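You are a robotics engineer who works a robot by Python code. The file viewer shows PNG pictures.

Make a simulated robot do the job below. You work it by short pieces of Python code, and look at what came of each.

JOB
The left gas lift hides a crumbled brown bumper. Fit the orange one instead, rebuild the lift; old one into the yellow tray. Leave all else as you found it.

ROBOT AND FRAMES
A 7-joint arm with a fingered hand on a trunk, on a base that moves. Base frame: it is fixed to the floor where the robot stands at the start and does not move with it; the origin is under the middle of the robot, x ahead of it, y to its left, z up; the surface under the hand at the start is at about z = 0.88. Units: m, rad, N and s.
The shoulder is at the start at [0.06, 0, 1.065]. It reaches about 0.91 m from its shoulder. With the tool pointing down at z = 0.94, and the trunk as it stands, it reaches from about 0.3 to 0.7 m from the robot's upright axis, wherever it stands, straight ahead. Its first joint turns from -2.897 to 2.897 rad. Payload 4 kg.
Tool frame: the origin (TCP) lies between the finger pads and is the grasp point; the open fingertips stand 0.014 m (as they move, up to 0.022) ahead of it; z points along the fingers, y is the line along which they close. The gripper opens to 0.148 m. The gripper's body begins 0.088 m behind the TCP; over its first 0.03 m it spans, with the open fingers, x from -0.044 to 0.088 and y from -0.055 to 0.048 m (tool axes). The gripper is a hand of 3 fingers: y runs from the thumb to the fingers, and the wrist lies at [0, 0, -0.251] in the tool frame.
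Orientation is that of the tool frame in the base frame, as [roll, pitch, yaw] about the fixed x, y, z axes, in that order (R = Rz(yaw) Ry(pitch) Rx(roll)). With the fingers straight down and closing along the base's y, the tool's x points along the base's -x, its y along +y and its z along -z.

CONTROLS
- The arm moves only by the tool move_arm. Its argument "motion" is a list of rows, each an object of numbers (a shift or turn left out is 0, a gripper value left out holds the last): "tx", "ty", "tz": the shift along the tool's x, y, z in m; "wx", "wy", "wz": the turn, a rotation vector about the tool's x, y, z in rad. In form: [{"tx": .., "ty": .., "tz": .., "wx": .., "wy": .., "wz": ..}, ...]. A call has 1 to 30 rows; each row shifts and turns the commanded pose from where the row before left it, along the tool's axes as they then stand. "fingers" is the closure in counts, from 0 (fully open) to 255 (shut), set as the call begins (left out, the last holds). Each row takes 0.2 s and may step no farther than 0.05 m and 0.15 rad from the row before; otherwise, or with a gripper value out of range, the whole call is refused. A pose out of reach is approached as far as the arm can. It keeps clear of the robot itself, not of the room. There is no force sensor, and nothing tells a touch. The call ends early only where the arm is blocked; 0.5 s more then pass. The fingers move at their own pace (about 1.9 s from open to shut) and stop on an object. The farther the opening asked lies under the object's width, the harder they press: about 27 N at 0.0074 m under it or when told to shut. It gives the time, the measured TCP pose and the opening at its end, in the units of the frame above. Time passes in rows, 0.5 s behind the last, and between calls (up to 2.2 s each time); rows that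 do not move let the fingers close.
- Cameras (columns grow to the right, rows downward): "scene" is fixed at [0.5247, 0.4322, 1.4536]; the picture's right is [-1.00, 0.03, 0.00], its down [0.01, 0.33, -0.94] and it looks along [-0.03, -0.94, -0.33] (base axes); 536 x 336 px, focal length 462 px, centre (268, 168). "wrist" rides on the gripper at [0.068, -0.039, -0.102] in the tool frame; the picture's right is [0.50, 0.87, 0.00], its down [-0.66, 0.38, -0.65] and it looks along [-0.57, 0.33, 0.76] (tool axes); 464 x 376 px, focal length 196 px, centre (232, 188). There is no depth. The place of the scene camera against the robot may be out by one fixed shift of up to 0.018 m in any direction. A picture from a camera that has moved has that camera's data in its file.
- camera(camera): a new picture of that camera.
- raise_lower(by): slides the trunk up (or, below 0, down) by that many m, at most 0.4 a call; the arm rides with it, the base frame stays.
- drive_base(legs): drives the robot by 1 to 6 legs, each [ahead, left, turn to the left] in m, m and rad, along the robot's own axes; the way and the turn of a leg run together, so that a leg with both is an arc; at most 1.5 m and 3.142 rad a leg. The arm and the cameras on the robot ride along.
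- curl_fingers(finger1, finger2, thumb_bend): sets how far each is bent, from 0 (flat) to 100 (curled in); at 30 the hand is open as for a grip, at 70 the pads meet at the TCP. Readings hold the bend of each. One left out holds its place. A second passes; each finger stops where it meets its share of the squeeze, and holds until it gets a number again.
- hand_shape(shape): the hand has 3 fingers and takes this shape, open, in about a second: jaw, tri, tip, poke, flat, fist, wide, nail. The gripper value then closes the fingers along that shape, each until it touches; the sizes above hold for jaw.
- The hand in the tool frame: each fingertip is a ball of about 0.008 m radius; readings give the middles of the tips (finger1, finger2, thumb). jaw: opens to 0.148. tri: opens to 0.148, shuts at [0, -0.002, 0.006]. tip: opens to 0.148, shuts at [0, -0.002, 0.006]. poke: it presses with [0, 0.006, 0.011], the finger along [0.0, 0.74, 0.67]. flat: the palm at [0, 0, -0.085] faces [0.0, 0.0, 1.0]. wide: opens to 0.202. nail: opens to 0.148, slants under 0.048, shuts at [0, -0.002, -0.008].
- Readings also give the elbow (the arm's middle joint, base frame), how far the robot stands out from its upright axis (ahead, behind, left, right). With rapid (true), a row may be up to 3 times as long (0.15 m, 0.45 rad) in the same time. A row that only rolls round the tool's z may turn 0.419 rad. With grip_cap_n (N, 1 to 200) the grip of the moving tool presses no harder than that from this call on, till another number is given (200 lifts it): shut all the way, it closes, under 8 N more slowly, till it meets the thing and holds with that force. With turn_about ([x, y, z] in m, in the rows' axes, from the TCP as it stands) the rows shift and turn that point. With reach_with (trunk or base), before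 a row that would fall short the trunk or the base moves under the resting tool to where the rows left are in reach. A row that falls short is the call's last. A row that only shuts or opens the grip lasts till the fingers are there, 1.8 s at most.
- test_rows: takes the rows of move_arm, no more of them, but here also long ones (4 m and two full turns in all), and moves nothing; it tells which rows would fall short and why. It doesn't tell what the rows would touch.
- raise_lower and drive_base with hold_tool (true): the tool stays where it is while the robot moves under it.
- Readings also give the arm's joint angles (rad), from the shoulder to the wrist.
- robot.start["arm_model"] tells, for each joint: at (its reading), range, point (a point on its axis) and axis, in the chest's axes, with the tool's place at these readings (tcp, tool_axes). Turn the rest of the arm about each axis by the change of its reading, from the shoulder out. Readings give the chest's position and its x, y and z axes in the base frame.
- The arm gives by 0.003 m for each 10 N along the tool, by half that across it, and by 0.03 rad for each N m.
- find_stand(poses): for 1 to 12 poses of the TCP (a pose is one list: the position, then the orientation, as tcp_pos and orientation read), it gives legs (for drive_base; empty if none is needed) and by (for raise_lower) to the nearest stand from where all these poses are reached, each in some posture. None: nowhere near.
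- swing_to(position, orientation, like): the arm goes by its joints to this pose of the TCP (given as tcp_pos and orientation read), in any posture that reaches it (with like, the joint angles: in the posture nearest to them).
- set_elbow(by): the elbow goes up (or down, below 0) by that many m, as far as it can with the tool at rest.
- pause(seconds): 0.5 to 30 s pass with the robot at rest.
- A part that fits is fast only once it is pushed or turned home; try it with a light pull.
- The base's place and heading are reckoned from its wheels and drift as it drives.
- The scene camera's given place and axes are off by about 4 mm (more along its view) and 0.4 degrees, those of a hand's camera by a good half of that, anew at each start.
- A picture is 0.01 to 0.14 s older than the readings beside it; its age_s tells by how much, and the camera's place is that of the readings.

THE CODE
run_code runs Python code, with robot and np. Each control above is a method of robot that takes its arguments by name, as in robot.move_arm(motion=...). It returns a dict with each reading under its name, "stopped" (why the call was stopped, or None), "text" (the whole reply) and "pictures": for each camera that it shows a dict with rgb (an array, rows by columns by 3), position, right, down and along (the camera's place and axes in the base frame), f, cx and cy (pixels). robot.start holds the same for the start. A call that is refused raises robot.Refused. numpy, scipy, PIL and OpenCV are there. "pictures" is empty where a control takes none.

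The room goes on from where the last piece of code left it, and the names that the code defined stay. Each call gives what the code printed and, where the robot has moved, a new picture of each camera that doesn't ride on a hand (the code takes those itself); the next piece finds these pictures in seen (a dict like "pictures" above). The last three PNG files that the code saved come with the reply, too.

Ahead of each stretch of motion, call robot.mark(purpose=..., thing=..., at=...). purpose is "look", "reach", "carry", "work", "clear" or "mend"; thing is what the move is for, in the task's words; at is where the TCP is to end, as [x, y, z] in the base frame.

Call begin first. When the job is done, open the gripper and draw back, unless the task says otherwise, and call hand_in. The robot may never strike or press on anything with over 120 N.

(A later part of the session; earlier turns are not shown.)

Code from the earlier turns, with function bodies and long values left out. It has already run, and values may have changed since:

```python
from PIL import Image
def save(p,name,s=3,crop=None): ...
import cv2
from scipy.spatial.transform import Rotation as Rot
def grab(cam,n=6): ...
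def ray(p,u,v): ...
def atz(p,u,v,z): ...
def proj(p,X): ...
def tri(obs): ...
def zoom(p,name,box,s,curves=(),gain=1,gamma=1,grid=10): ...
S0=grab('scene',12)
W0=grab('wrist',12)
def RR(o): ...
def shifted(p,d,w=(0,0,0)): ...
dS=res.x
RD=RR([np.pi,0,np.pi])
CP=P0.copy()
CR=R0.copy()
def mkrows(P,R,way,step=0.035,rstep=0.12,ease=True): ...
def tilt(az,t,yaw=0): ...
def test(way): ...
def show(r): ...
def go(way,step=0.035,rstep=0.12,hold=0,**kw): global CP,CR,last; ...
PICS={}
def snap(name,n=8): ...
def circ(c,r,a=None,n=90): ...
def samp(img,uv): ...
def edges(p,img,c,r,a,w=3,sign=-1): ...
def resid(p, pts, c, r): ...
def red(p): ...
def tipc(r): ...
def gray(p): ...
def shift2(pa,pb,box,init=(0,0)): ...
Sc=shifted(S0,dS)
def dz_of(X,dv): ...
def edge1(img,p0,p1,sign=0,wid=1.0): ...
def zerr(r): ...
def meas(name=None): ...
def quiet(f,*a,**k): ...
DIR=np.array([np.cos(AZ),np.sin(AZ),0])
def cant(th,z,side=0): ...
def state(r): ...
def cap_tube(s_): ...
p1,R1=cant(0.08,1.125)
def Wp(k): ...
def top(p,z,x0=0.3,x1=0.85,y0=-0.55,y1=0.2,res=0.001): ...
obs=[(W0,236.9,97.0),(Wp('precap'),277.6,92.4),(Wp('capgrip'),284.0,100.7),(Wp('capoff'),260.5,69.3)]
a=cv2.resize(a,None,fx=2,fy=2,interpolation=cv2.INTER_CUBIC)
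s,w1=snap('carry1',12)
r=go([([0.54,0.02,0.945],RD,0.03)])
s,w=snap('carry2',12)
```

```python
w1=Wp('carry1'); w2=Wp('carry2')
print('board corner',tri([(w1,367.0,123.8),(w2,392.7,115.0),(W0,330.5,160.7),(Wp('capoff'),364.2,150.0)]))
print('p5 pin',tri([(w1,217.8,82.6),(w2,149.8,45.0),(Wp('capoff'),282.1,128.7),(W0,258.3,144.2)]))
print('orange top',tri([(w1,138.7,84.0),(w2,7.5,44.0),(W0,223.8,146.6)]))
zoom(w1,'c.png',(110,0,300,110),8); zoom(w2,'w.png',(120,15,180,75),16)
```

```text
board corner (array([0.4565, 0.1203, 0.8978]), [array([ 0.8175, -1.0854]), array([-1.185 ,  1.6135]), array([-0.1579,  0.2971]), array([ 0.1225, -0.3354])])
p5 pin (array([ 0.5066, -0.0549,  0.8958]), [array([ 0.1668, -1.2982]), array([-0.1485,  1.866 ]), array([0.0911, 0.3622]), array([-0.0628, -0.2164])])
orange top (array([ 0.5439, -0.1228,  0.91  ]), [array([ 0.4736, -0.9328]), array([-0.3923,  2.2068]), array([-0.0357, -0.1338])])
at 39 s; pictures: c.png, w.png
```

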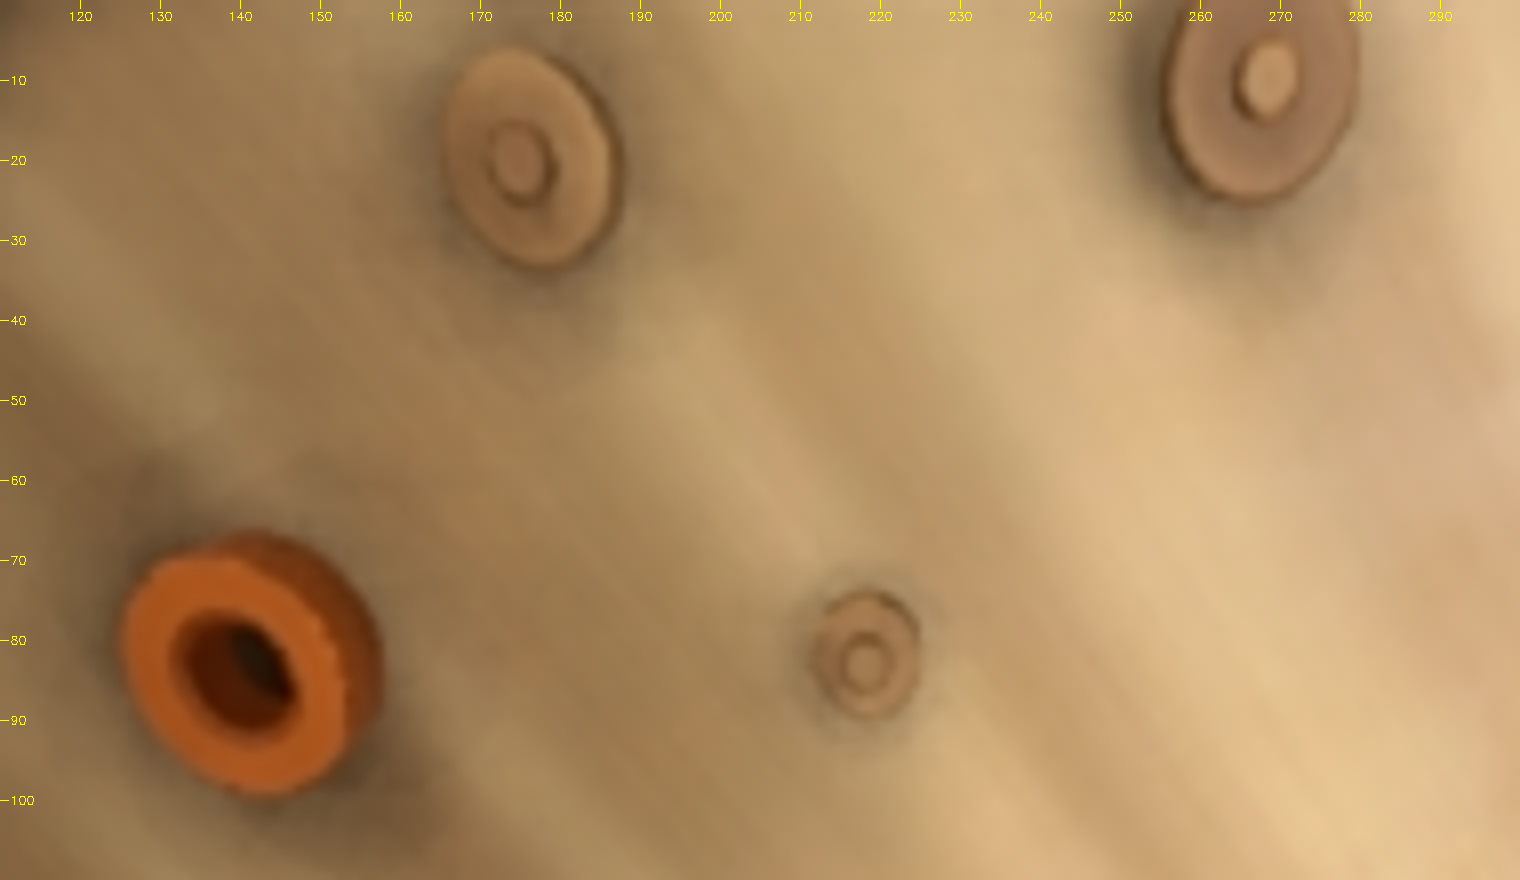

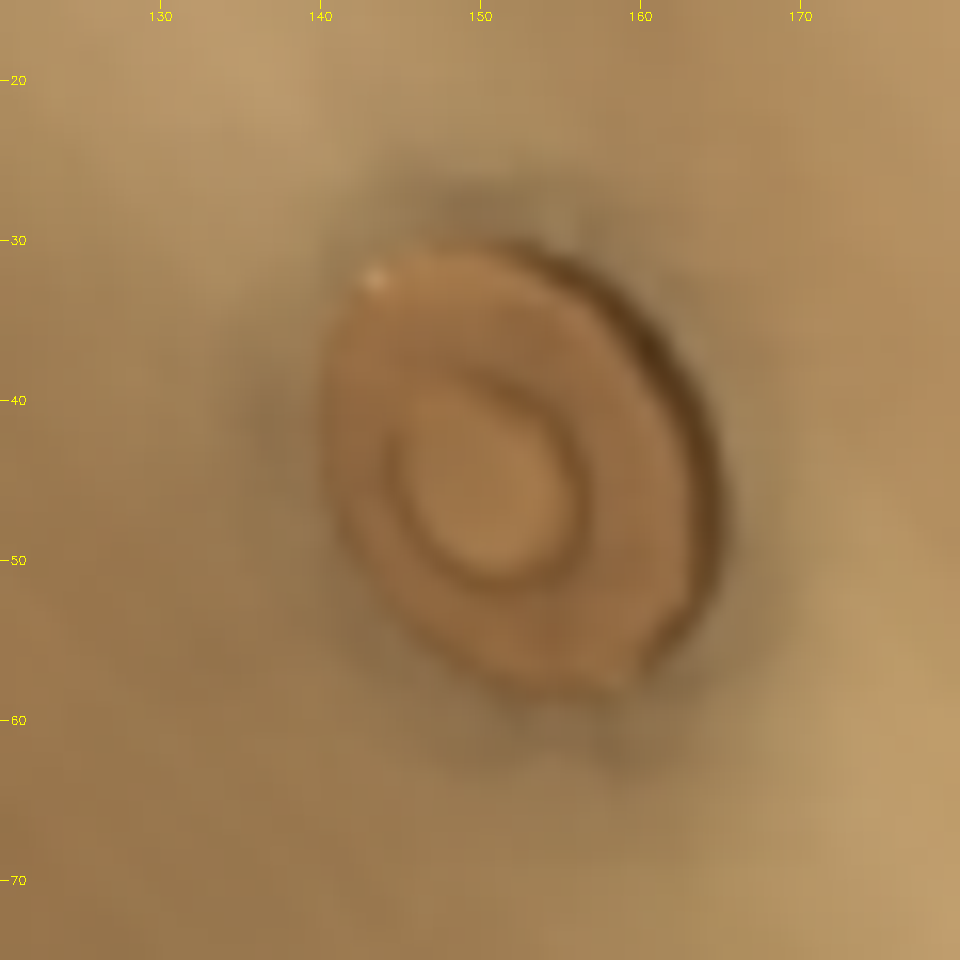

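```python
for k,(s_,w_) in PICS.items():
    rd=w_['read']; R=RR(rd['orientation']); P=np.array(rd['tcp_pos'])
    Rc=np.stack([w_['right'],w_['down'],w_['along']],1)
    print('%-9s'%k,'cam in tool',R.T@(w_['position']-P)*1000,'vs cmd',w_['CR'].T@(w_['position']-w_['CP'])*1000,'rot',Rot.from_matrix(R.T@Rc).as_rotvec())
r=robot.camera(camera='wrist'); print(r['pictures']['wrist']['position'], w2['position'])
```

```text
precap    cam in tool [  67.7267  -39.5988 -103.1558] vs cmd [  69.4  -39.6 -104.1] rot [-0.6448 -0.3732  0.9999]
capgrip   cam in tool [  67.6238  -40.1207 -102.4762] vs cmd [  68.3  -40.5 -103.1] rot [-0.6455 -0.3726  1.0028]
cappull   cam in tool [  69.2267  -39.1204 -103.5077] vs cmd [  68.6  -39.5 -103.8] rot [-0.6477 -0.372   1.0008]
cappull2  cam in tool [  69.8233  -39.4203 -103.9767] vs cmd [  68.7  -40.3 -105.3] rot [-0.6442 -0.3732  1.002 ]
cappull3  cam in tool [  68.7239  -40.3201 -102.6761] vs cmd [  69.3  -40.2 -103.2] rot [-0.6468 -0.373   1.0008]
cappull4  cam in tool [  66.6232  -39.1222 -104.0768] vs cmd [  68.   -38.5 -104.8] rot [-0.6463 -0.3702  1.0028]
back1     cam in tool [  66.7259  -39.5212 -102.4099] vs cmd [  67.3  -39.6 -102.3] rot [-0.6449 -0.371   1.0028]
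back2     cam in tool [  67.6239  -40.4209 -102.8761] vs cmd [  68.3  -41.3 -103.3] rot [-0.6433 -0.3721  1.0026]
back3     cam in tool [  68.1198  -39.4199 -101.8131] vs cmd [  68.2  -40.1 -107.4] rot [-0.6456 -0.3732  1.0006]
pullB     cam in tool [  68.8233  -39.3203 -103.0767] vs cmd [  68.4  -39.4 -103.4] rot [-0.6451 -0.3706  1.0017]
ease      cam in tool [  68.7264  -39.2205 -103.1081] vs cmd [  68.3  -39.4 -103.4] rot [-0.6449 -0.3708  1.0016]
ease2     cam in tool [  67.5234  -39.521  -102.8766] vs cmd [  69.   -40.2 -103.8] rot [-0.644  -0.3707  1.0012]
cant1     cam in tool [  67.2704  -39.3147 -101.5566] vs cmd [  68.9878  -40.5059 -103.3005] rot [-0.6434 -0.3738  0.9999]
cant2     cam in tool [  68.7902  -39.5621 -102.4357] vs cmd [  70.8764  -41.1635 -105.6623] rot [-0.6432 -0.3707  1.0004]
cant3     cam in tool [  67.2203  -39.5351 -103.0735] vs cmd [  68.6535  -40.1248 -104.7552] rot [-0.6433 -0.3704  1.0021]
capoff    cam in tool [  66.8269  -39.925  -103.2698] vs cmd [  68.8  -39.3 -105. ] rot [-0.6475 -0.3714  1.004 ]
carry1    cam in tool [  66.9424  -38.7717 -103.6715] vs cmd [  68.5  -36.9 -105.2] rot [-0.6465 -0.3713  1.0013]
carry2    cam in tool [  69.9347  -38.5242 -103.8294] vs cmd [  71.   -36.1 -104.3] rot [-0.6469 -0.373   1.0026]
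[ 0.469  -0.0161  1.0493] [ 0.469  -0.0161  1.0493]
at 39 s; pictures: none, as the robot has not moved
```

```python
CAMT=np.array([0.0680,-0.0395,-0.1030])
def est(r=None):
    """TCP position from two independent readings"""
    r=last if r is None else r
    p=robot.camera(camera='wrist')['pictures']['wrist']
    return 0.5*(np.array(r['tcp_pos'])+p['position']-CR@CAMT)
for z in (0.914,0.910,0.907,0.904,0.901):
    r=quiet(go,[([0.54,0.02,z],RD,0.012 if z>0.913 else 0.003)]); e=est()-CP
    w=grab('wrist',4); b=edge1(red(w),(231,124),(231,140),1,3)[1]
    print(z,e*1000,'cap low edge',b)
    if e[2]>0.0018: break
s,w=snap('capdown',8); save(w,'w.png',3)
```

```text
0.914 [-1.05  2.15  1.  ] cap low edge 130.7
0.91 [-2.05  0.95  0.15] cap low edge 131.1
0.907 [-1.75  0.6   1.05] cap low edge 131.2
0.904 [-1.3   1.65  4.2 ] cap low edge 131.6
at 42 s; pictures: scene, w.png
```

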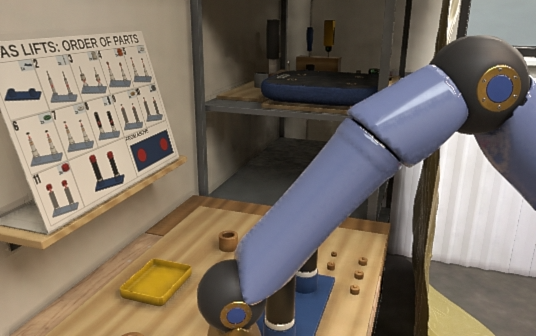

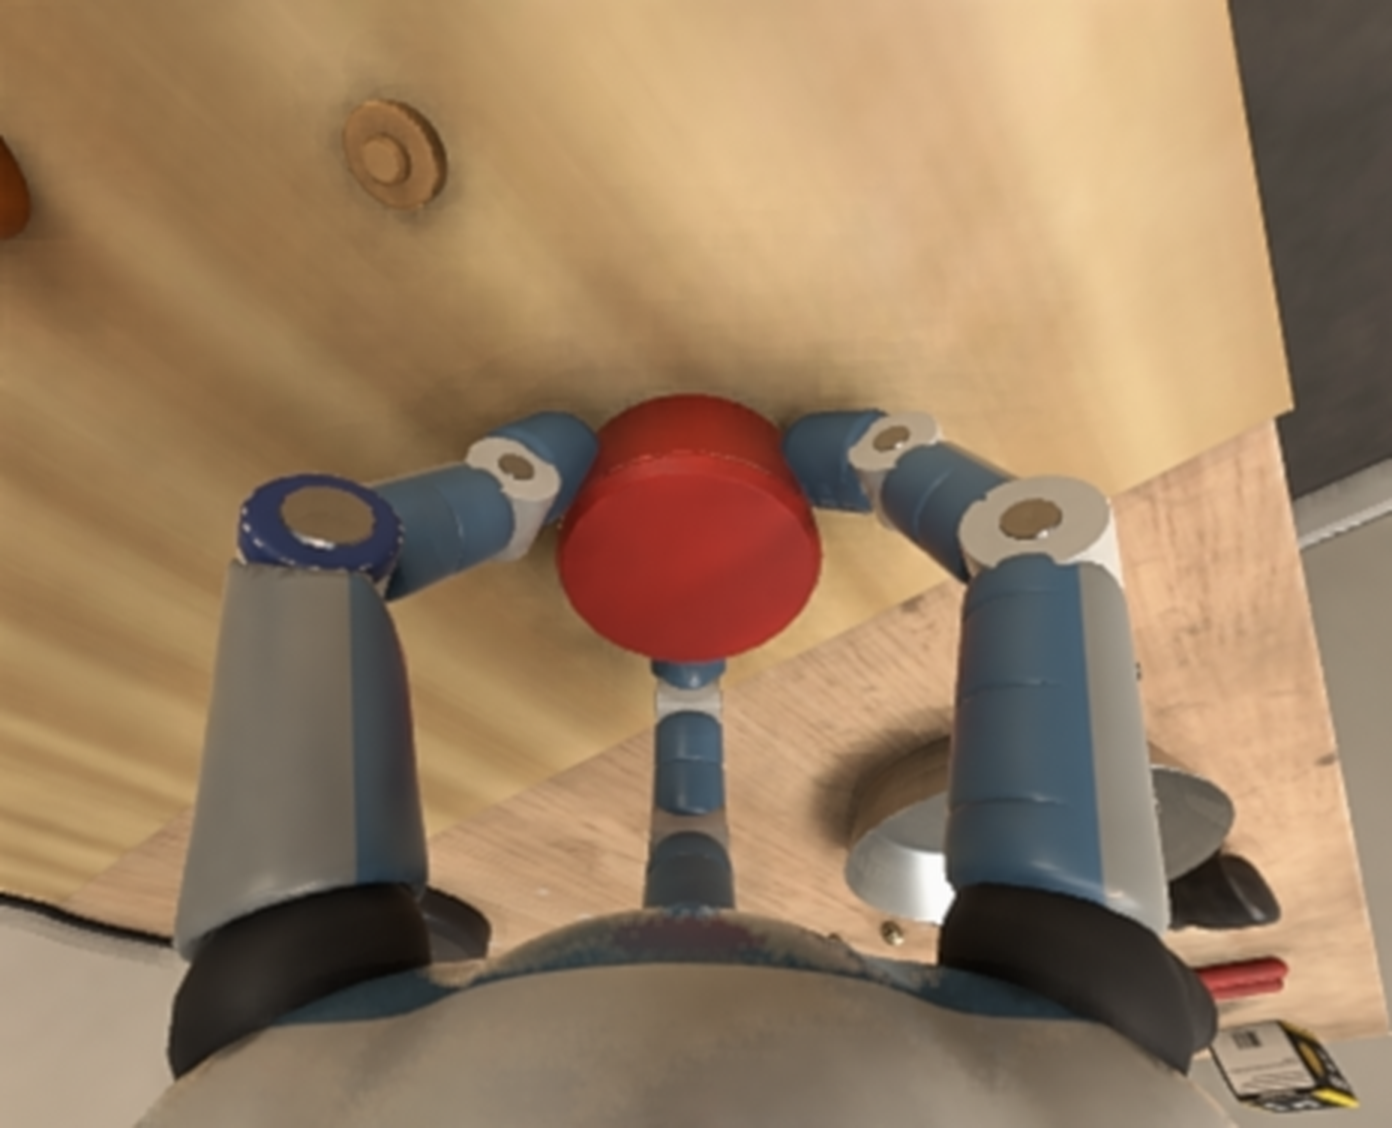

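```python
def cnt(wd): return int(round(255*(1-wd/0.148)))
CAPPARK=np.array([0.54,0.02,0.9075])
robot.mark(purpose='clear',thing='red cap',at=[0.54,0.02,0.95])
r=go([([0.54,0.02,0.9072],RD)],hold=2,fingers=cnt(0.072))
r=go([([0.54,0.02,0.95],RD,0.022)])
s,w0=snap('capleft',8)
robot.mark(purpose='reach',thing='retaining ring on the left gas lift',at=[0.4725,-0.221,1.095])
r=go([([0.52,-0.04,1.07],RD,0.045),([0.49,-0.14,1.14],RD,0.045),([0.4728,-0.221,1.135],RD,0.03),([0.4728,-0.221,1.118],RD,0.01)],fingers=cnt(0.036)); tipc(r)
s,w=snap('prenut',12)
zoom(s,'s.png',(250,200,320,280),14); zoom(w,'w.png',(180,110,280,210),10); save(w0,'c.png',2)
```

```text
t 43.2 stopped None tcp [0.5384 0.0212 0.9086] err [-1.6  1.2  1.4] rot err [-0.0016  0.001   0.0006] w 0.0671
   tips [[0.0354, 0.0209, 0.0061], [-0.036, 0.0213, 0.0059], [0.0001, -0.0421, 0.0064]] bend [52.0, 52.0, 52.0] q [0.073, 0.674, 0.155, 1.747, -0.143, 0.733, -1.415] elbow [0.2978, -0.0135, 1.3754] trunk [-0.57, 0.02] base [0.0012, 0.0015, -0.001]
t 44.0 stopped None tcp [0.5383 0.0215 0.9519] err [-1.7  1.5  1.9] rot err [-0.0016 -0.      0.0006] w 0.0716
   tips [[0.0378, 0.023, 0.005], [-0.0391, 0.0223, 0.0062], [0.0003, -0.044, 0.0058]] bend [51.0, 51.0, 51.0] q [0.086, 0.592, 0.171, 1.731, -0.129, 0.829, -1.426] elbow [0.2782, -0.0125, 1.3935] trunk [-0.57, 0.02] base [0.0012, 0.0015, -0.001]
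t 46.9 stopped None tcp [ 0.4707 -0.2203  1.1206] err [-2.1  0.7  2.6] rot err [-0.0016  0.001   0.0006] w 0.035
   tips [[0.0233, 0.0132, 0.0059], [-0.0231, 0.0126, 0.0056], [0.0004, -0.0249, 0.0058]] bend [60.0, 60.0, 61.0] q [0.552, 0.346, 0.077, 1.552, -0.028, 1.248, -2.04] elbow [0.1903, -0.0763, 1.4386] trunk [-0.57, 0.02] base [0.0012, 0.0015, -0.001]
   tip circle centre (tool, mm) [0.2523 1.1208] dia of thing 36.04240935089243 tip z [5.9 5.6 5.8] world [ 0.4704 -0.2192  1.1148]
at 47 s; pictures: scene, s.png, w.png, c.png
```

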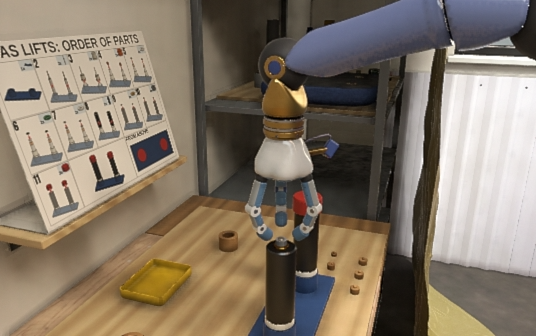

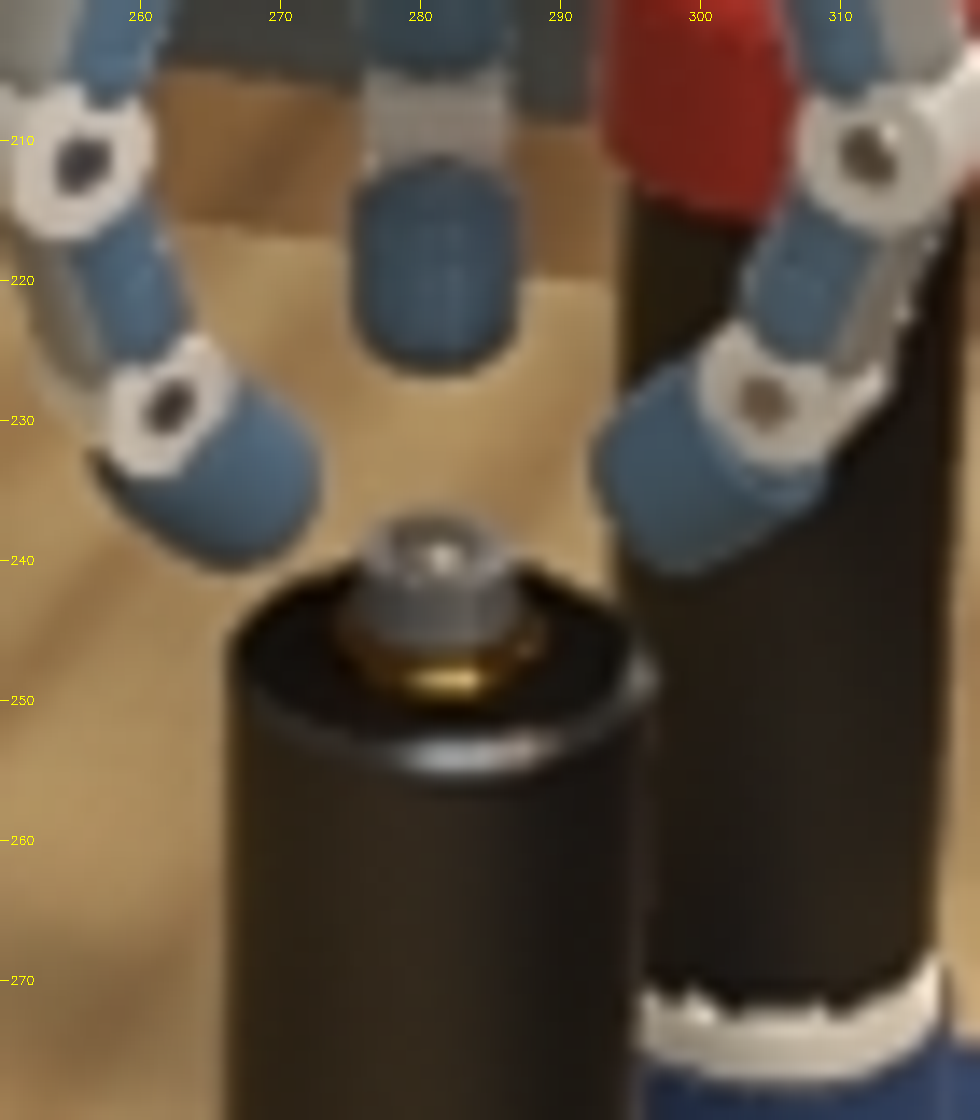

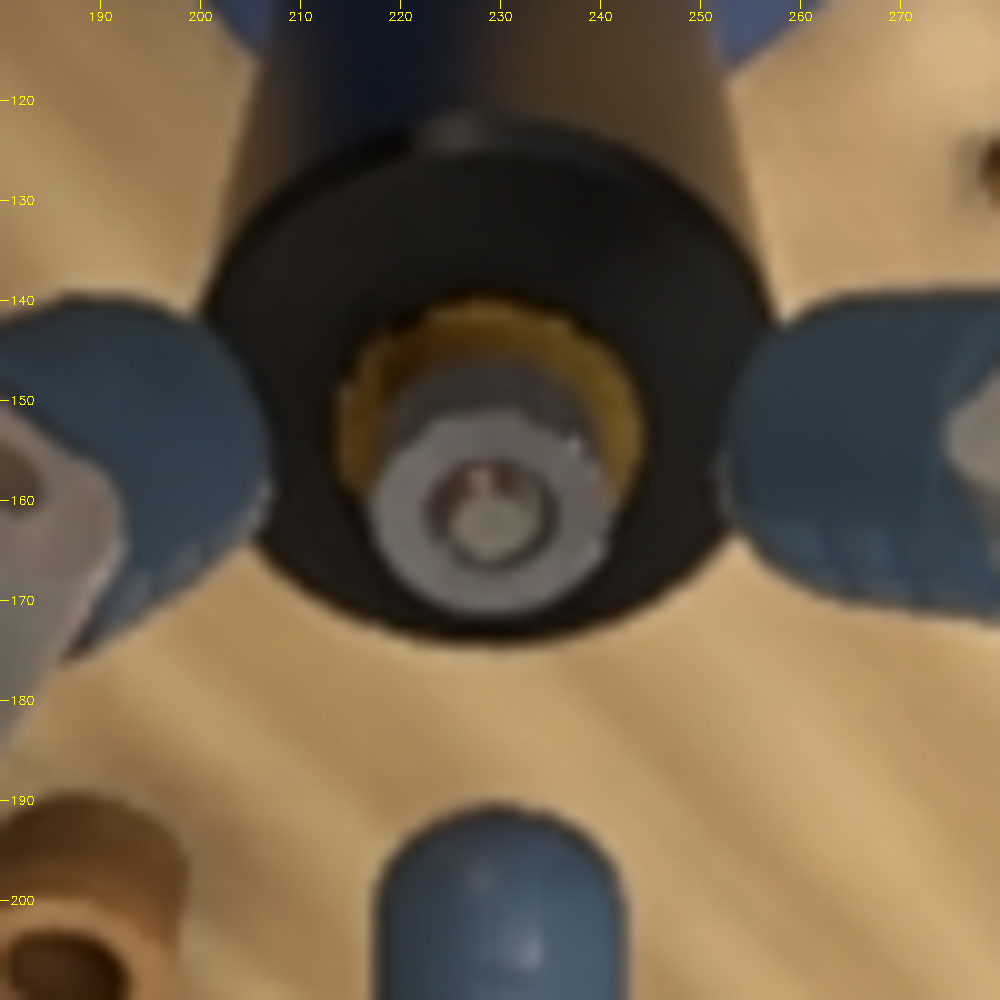

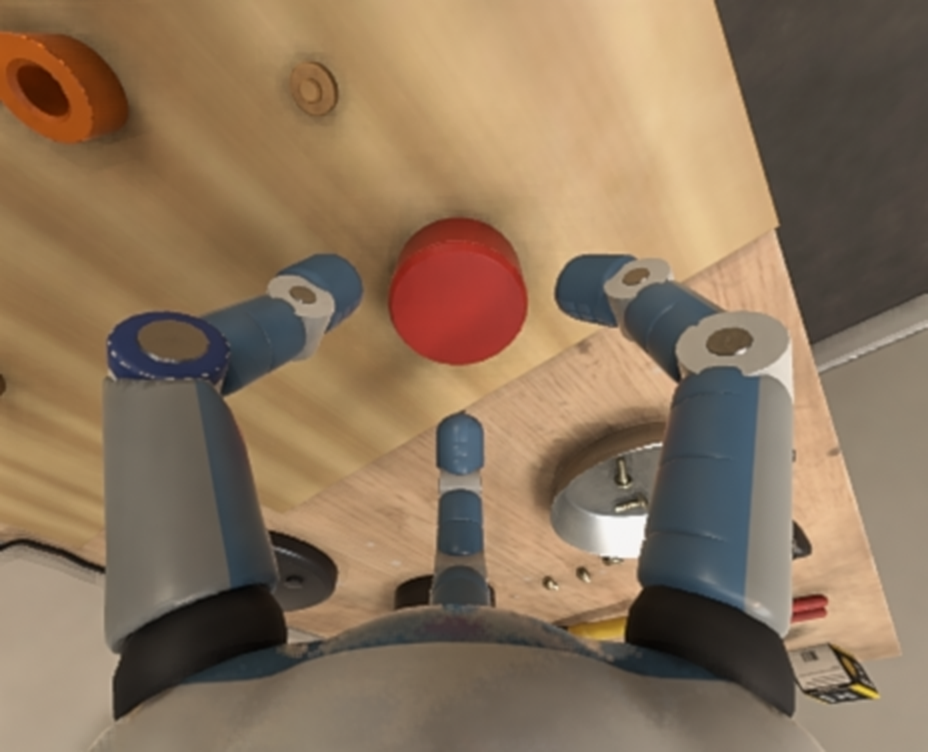

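```python
def sphere_outline(p,c,r,n=48):
    d=c-p['position']; d/=np.linalg.norm(d); a=np.cross(d,[0,0,1.]); a/=np.linalg.norm(a); b=np.cross(d,a); t=np.linspace(0,2*np.pi,n)
    return proj(p,c+r*(np.cos(t)[:,None]*a+np.sin(t)[:,None]*b))
T=est(); print(T)
tipsW=[T+CR@np.array(t) for t in last['fingertips']]
for n,uv in dict(nut_top=(281.3,239.6),tube_top=(281.4,247.0)).items():
    d=ray(s,*uv); print(n,s['position']+d*(-0.2205-s['position'][1])/d[1])
ww=dict(w); ww['position']=T+CR@CAMT
X,_=tri([(s,281.3,239.6),(ww,229.2,161.3)]); print(X,_)
X2,_=tri([(s,281.4,247.0),(ww,229.2,148.5)]); print(X2,_)
cur=[circ(X,0.009),circ(X-[0,0,0.009],0.009),circ(X2,0.0225),circ(X2+[0,0,0.002],0.012)]
zoom(s,'s.png',(250,200,320,280),14,[sphere_outline(s,t,0.009) for t in tipsW]+[proj(s,c) for c in cur]); zoom(ww,'w.png',(170,110,290,230),9,[sphere_outline(ww,t,0.009) for t in tipsW]+[proj(ww,c) for c in cur])
```

```text
[ 0.4708 -0.2199  1.1207]
nut_top [ 0.4716 -0.2205  1.0946]
tube_top [ 0.4713 -0.2205  1.0815]
[ 0.4735 -0.2195  1.0963] [array([-1.1639, -0.6069]), array([ 1.793 , -2.0099])]
[ 0.4722 -0.2212  1.0817] [array([-0.6086, -0.2654]), array([ 0.8528, -0.963 ])]
at 47 s; pictures: s.png, w.png
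```

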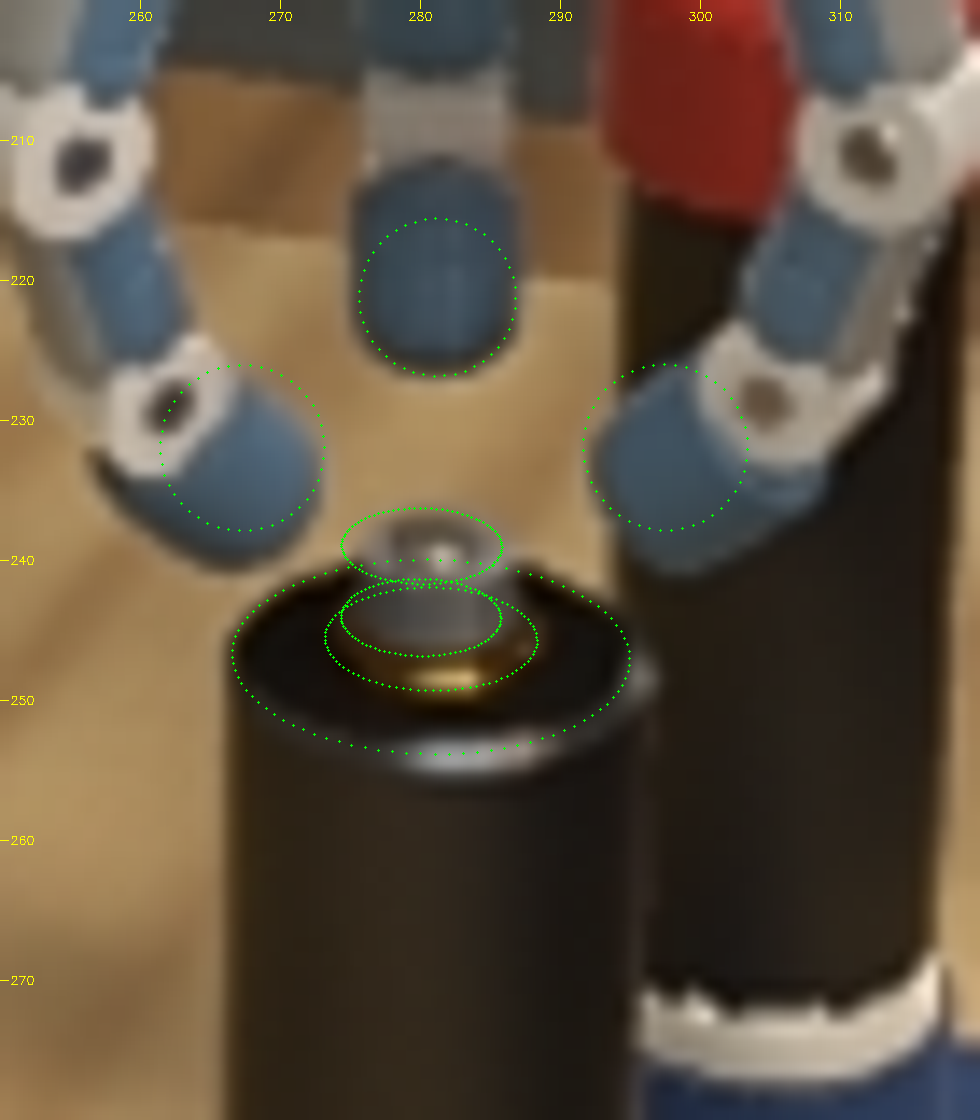

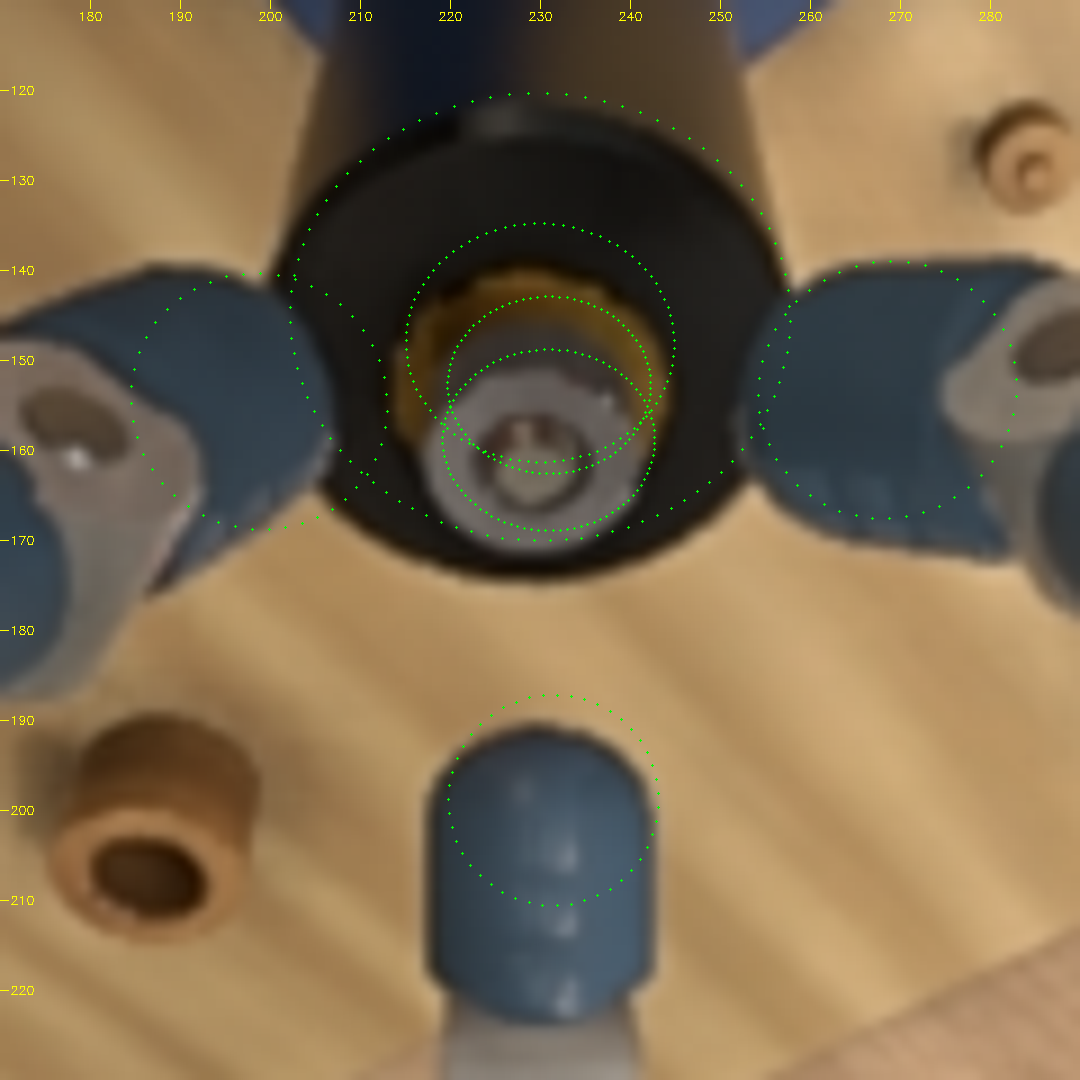

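```python
CP=est(); print(CP)
NX,NY=CP[0]+0.0009,CP[1]-0.0002
def handz(refp,box=(251,206,262,218),X=(0.51,-0.19,1.13),guess=0):
    s_=grab('scene',3); k=(proj(Sc,np.array(X)+[0,0,0.012])-proj(Sc,X))[1]/0.012
    d=shift2(refp,s_,box,(0,k*guess)); return d[1]/k*1000,d[0],s_
r=go([([NX,NY,1.104],RD,0.006)],fingers=cnt(0.027)); tipc(r)
s,w=snap('nutA',8); z0=CP[2]
for z in (1.101,1.0985,1.0965):
    r=quiet(go,[([NX,NY,z],RD,0.003)]); dz,du,_=handz(s,(265,178,300,192),(0.472,-0.19,1.19),z-z0)
    print(z,'cmd %.1f seen %.2f'%((z-z0)*1000,dz),(est()-CP)*1000,r['fingertips'])
    if dz-(z-z0)*1000>1.0: break
s,w=snap('nutB',12)
zoom(s,'s.png',(250,200,320,280),14); zoom(w,'w.png',(180,110,280,210),10)
```

```text
[ 0.4708 -0.2199  1.1207]
t 47.9 stopped None tcp [ 0.4715 -0.2201  1.1024] err [-0.25  0.   -1.6 ] rot err [-0.0016  0.001   0.0006] w 0.0259
   tips [[0.0149, 0.008, 0.0037], [-0.0141, 0.009, 0.0039], [0.0, -0.0182, 0.0058]] bend [66.0, 66.0, 63.0] q [0.55, 0.363, 0.077, 1.583, -0.03, 1.199, -2.039] elbow [0.1921, -0.0796, 1.4392] trunk [-0.57, 0.02] base [0.0012, 0.0015, -0.001]
   tip circle centre (tool, mm) [ 0.0756 -0.9062] dia of thing 18.587951924253726 tip z [3.7 3.9 5.8] world [ 0.4714 -0.221   1.0979]
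1.101 cmd -3.0 seen -2.74 [ 0.6  -0.95 -2.15] [[0.0182, 0.0113, 0.0064], [-0.0188, 0.0105, 0.006], [0.0002, -0.0217, 0.0066]]
1.0985 cmd -5.5 seen -3.61 [ 0.5 -0.2 -0.7] [[0.0171, 0.0104, 0.0051], [-0.0188, 0.0105, 0.006], [-0.001, -0.0221, 0.0068]]
at 49 s; pictures: scene, s.png, w.png
```

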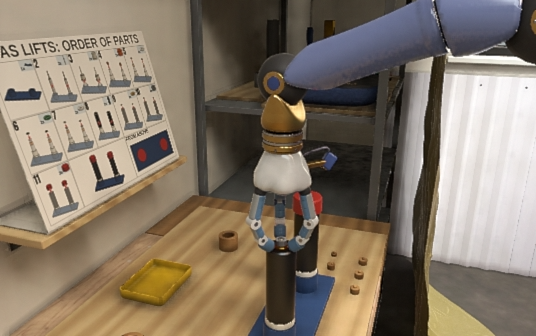

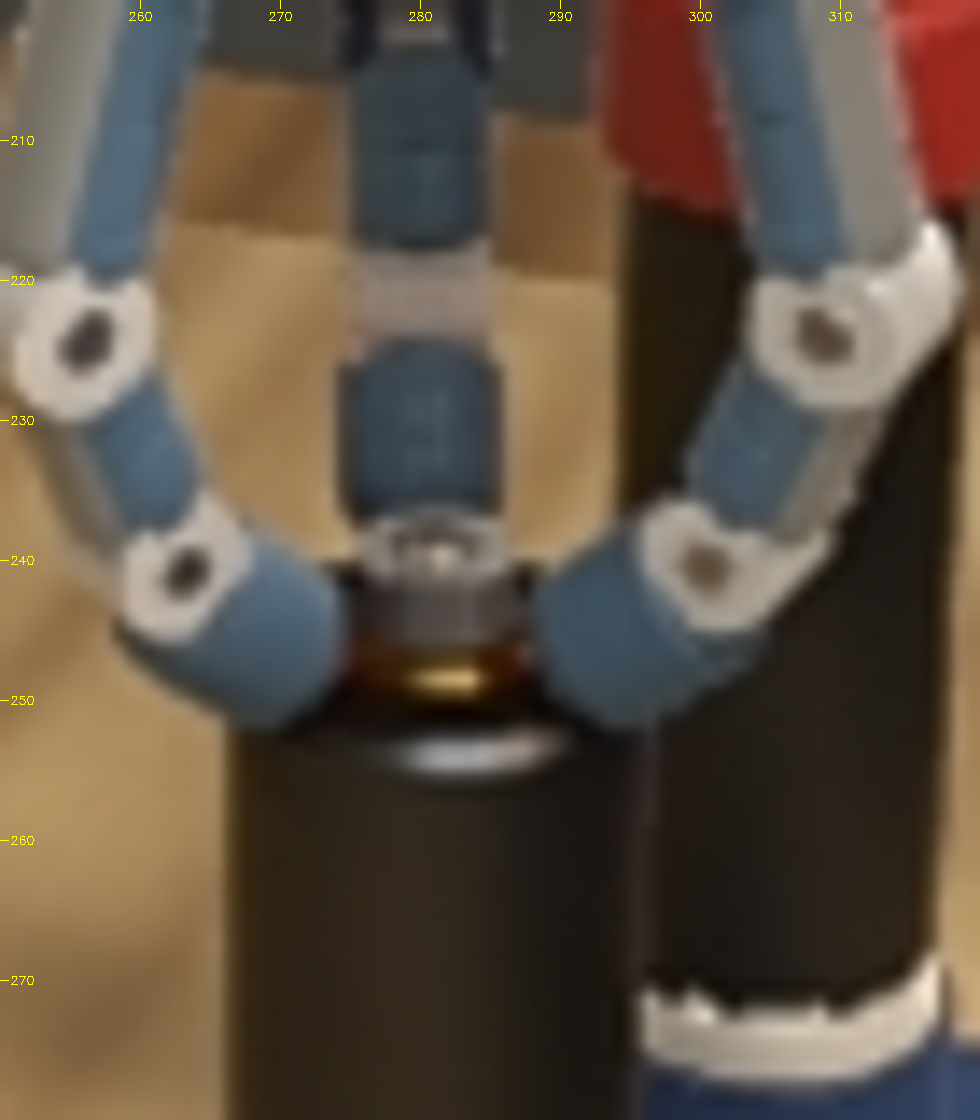

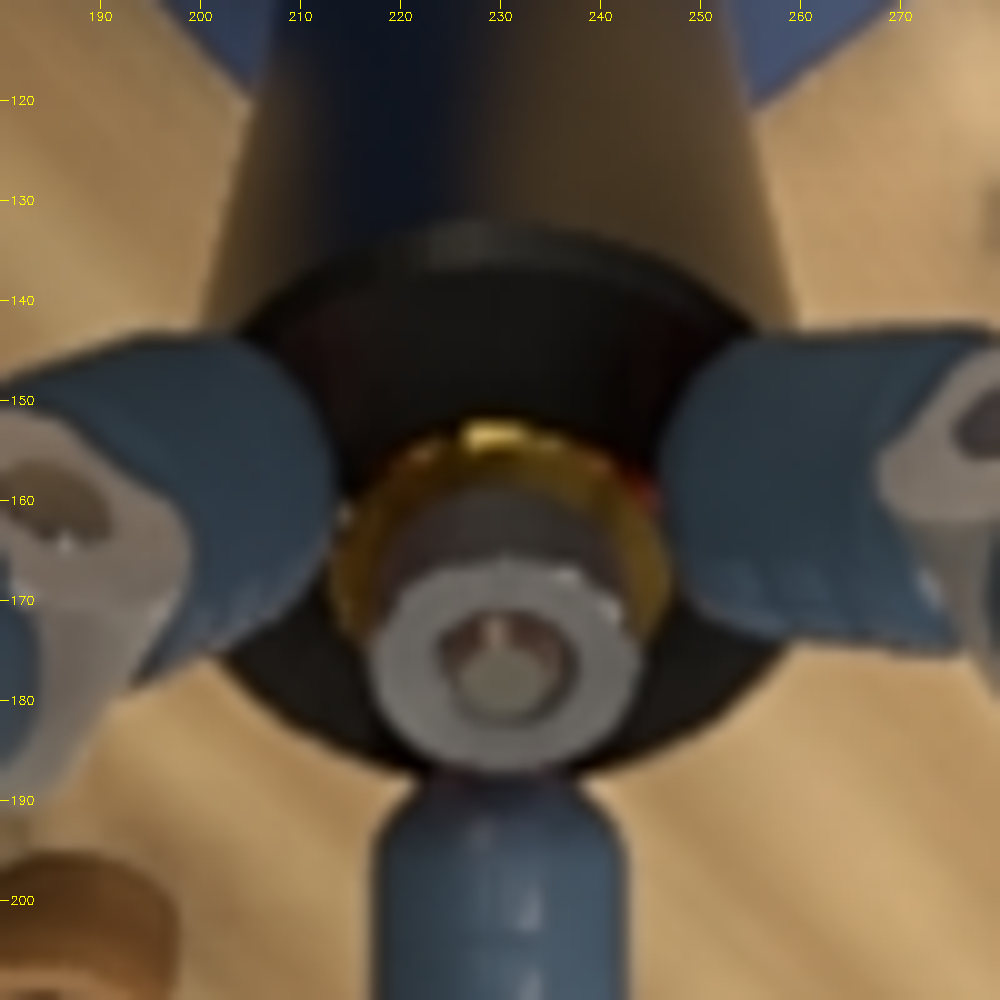

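```python
dS=dS+np.array([0,0,0.0024]); Sc=shifted(S0,dS)
r=quiet(go,[([NX,NY,1.101],RD,0.003)])
r=go([],hold=2,fingers=255,grip_cap_n=12); tipc(r); print(est())
s,w=snap('nutgrip',12)
zoom(s,'s.png',(250,200,320,280),14); zoom(w,'w.png',(180,110,280,210),10)
```

```text
t 50.3 stopped None tcp [ 0.4718 -0.2202  1.0982] err [ 0.05 -0.1  -2.8 ] rot err [0.0006 0.001  0.0006] w 0.0152
   tips [[0.0087, 0.0047, 0.0046], [-0.011, 0.0062, 0.0053], [-0.0004, -0.0166, 0.0044]] bend [69.0, 68.0, 64.0] q [0.552, 0.367, 0.077, 1.587, -0.03, 1.192, -2.039] elbow [0.1939, -0.0789, 1.4364] trunk [-0.57, 0.02] base [0.0012, 0.0015, -0.001]
   tip circle centre (tool, mm) [-1.8237 -3.3979] dia of thing 10.557368664576849 tip z [4.6 5.3 4.4] world [ 0.4736 -0.2236  1.0934]
[ 0.4724 -0.2204  1.0986]
at 50 s; pictures: scene, s.png, w.png
```

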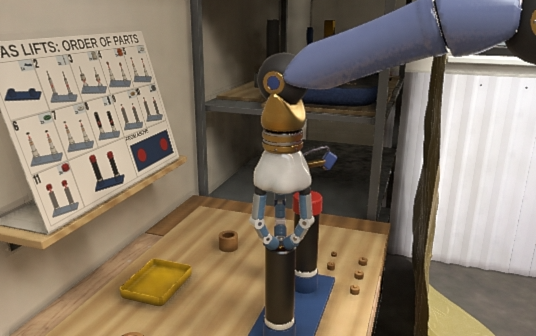

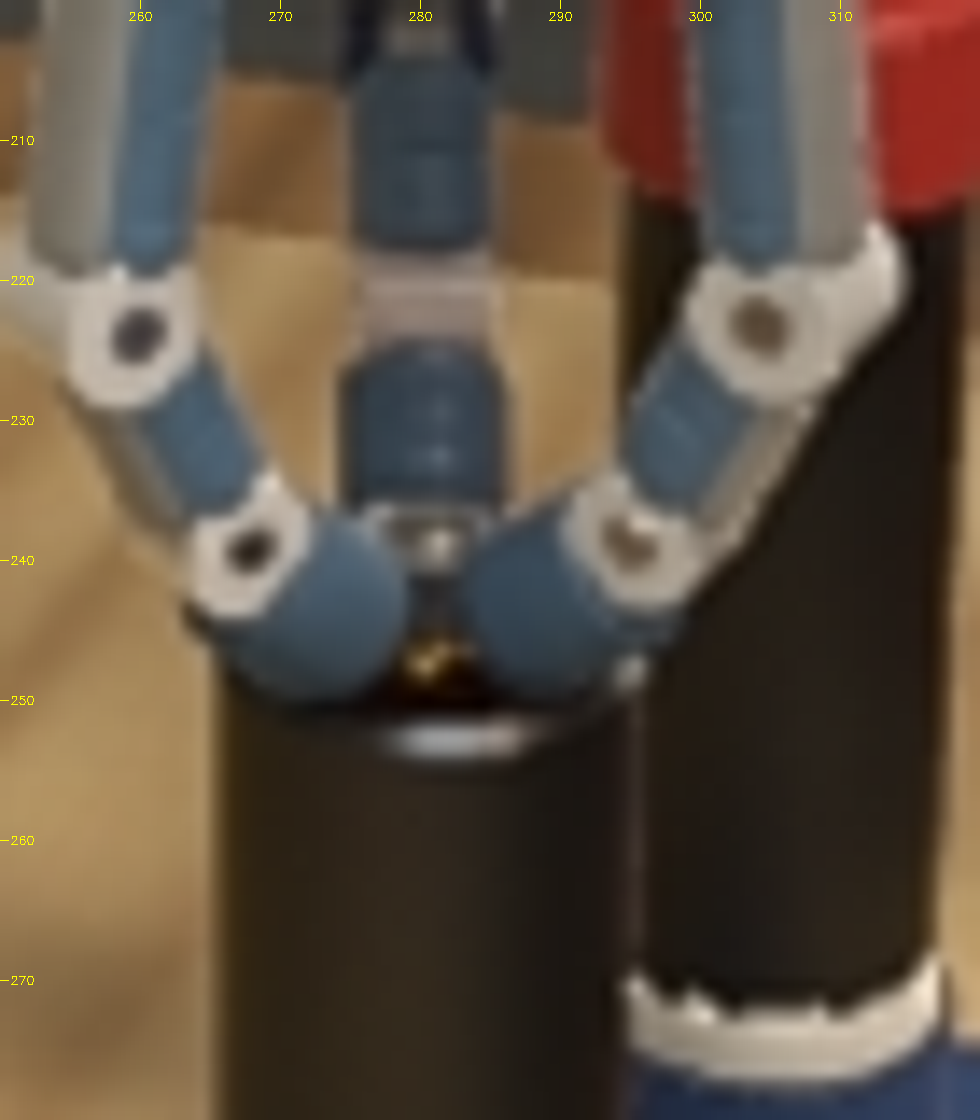

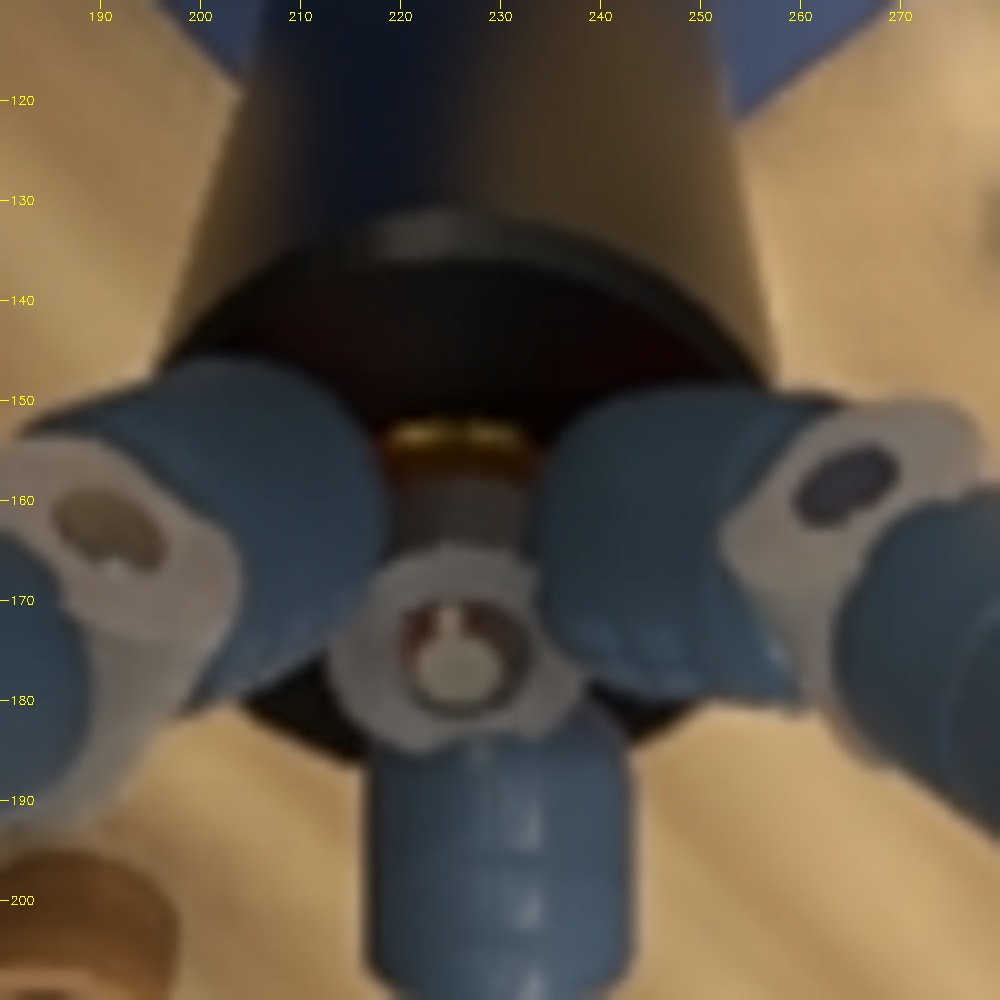

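```python
robot.mark(purpose='work',thing='retaining ring: cant the lift and pull the ring off',at=[0.477,-0.207,1.115])
PIV=np.array([NX,NY,0.925])
r=quiet(go,[cant(0.065,1.102,0.003)+(0.003,)]); s_=state(r); tipc(r); print((est()-CP)*1000)
s,w=snap('nutcant',8)
zoom(w,'c.png',(180,110,280,210),8)
r=quiet(go,[cant(0.065,1.106,0.003)+(0.002,)]); s_=state(r); tipc(r); print((est()-CP)*1000)
s,w=snap('nutpull',8)
zoom(s,'s.png',(250,210,320,336),9); zoom(w,'w.png',(180,110,280,210),8)
```

```text
err along -0.8 z -2.1 | tipc along -2.7 | rot [-0.0015 -0.0012  0.0001] w 0.0147 | plate [-0.01 -0.  ] right ring [-0.02 -0.02] flange [-1.34  0.34]
   tip circle centre (tool, mm) [-1.6173 -3.4482] dia of thing 7.419687275156253 tip z [4.8 4.8 3.7] world [ 0.4771 -0.2106  1.0953]
[-0.0241 -0.2259 -2.7283]
  err along -0.9 z -6.3 | tipc along -2.7 | rot [ 0.0025  0.0018 -0.002 ] w 0.0146 | plate [-0.01 -0.  ] right ring [-0.06 -0.02] flange [-1.53  0.3 ]
   tip circle centre (tool, mm) [-1.6173 -3.4482] dia of thing 7.419687275156253 tip z [4.8 4.8 3.7] world [ 0.4783 -0.2109  1.095 ]
[ 0.237  -1.0201 -6.1198]
at 53 s; pictures: scene, c.png, s.png, w.png
```

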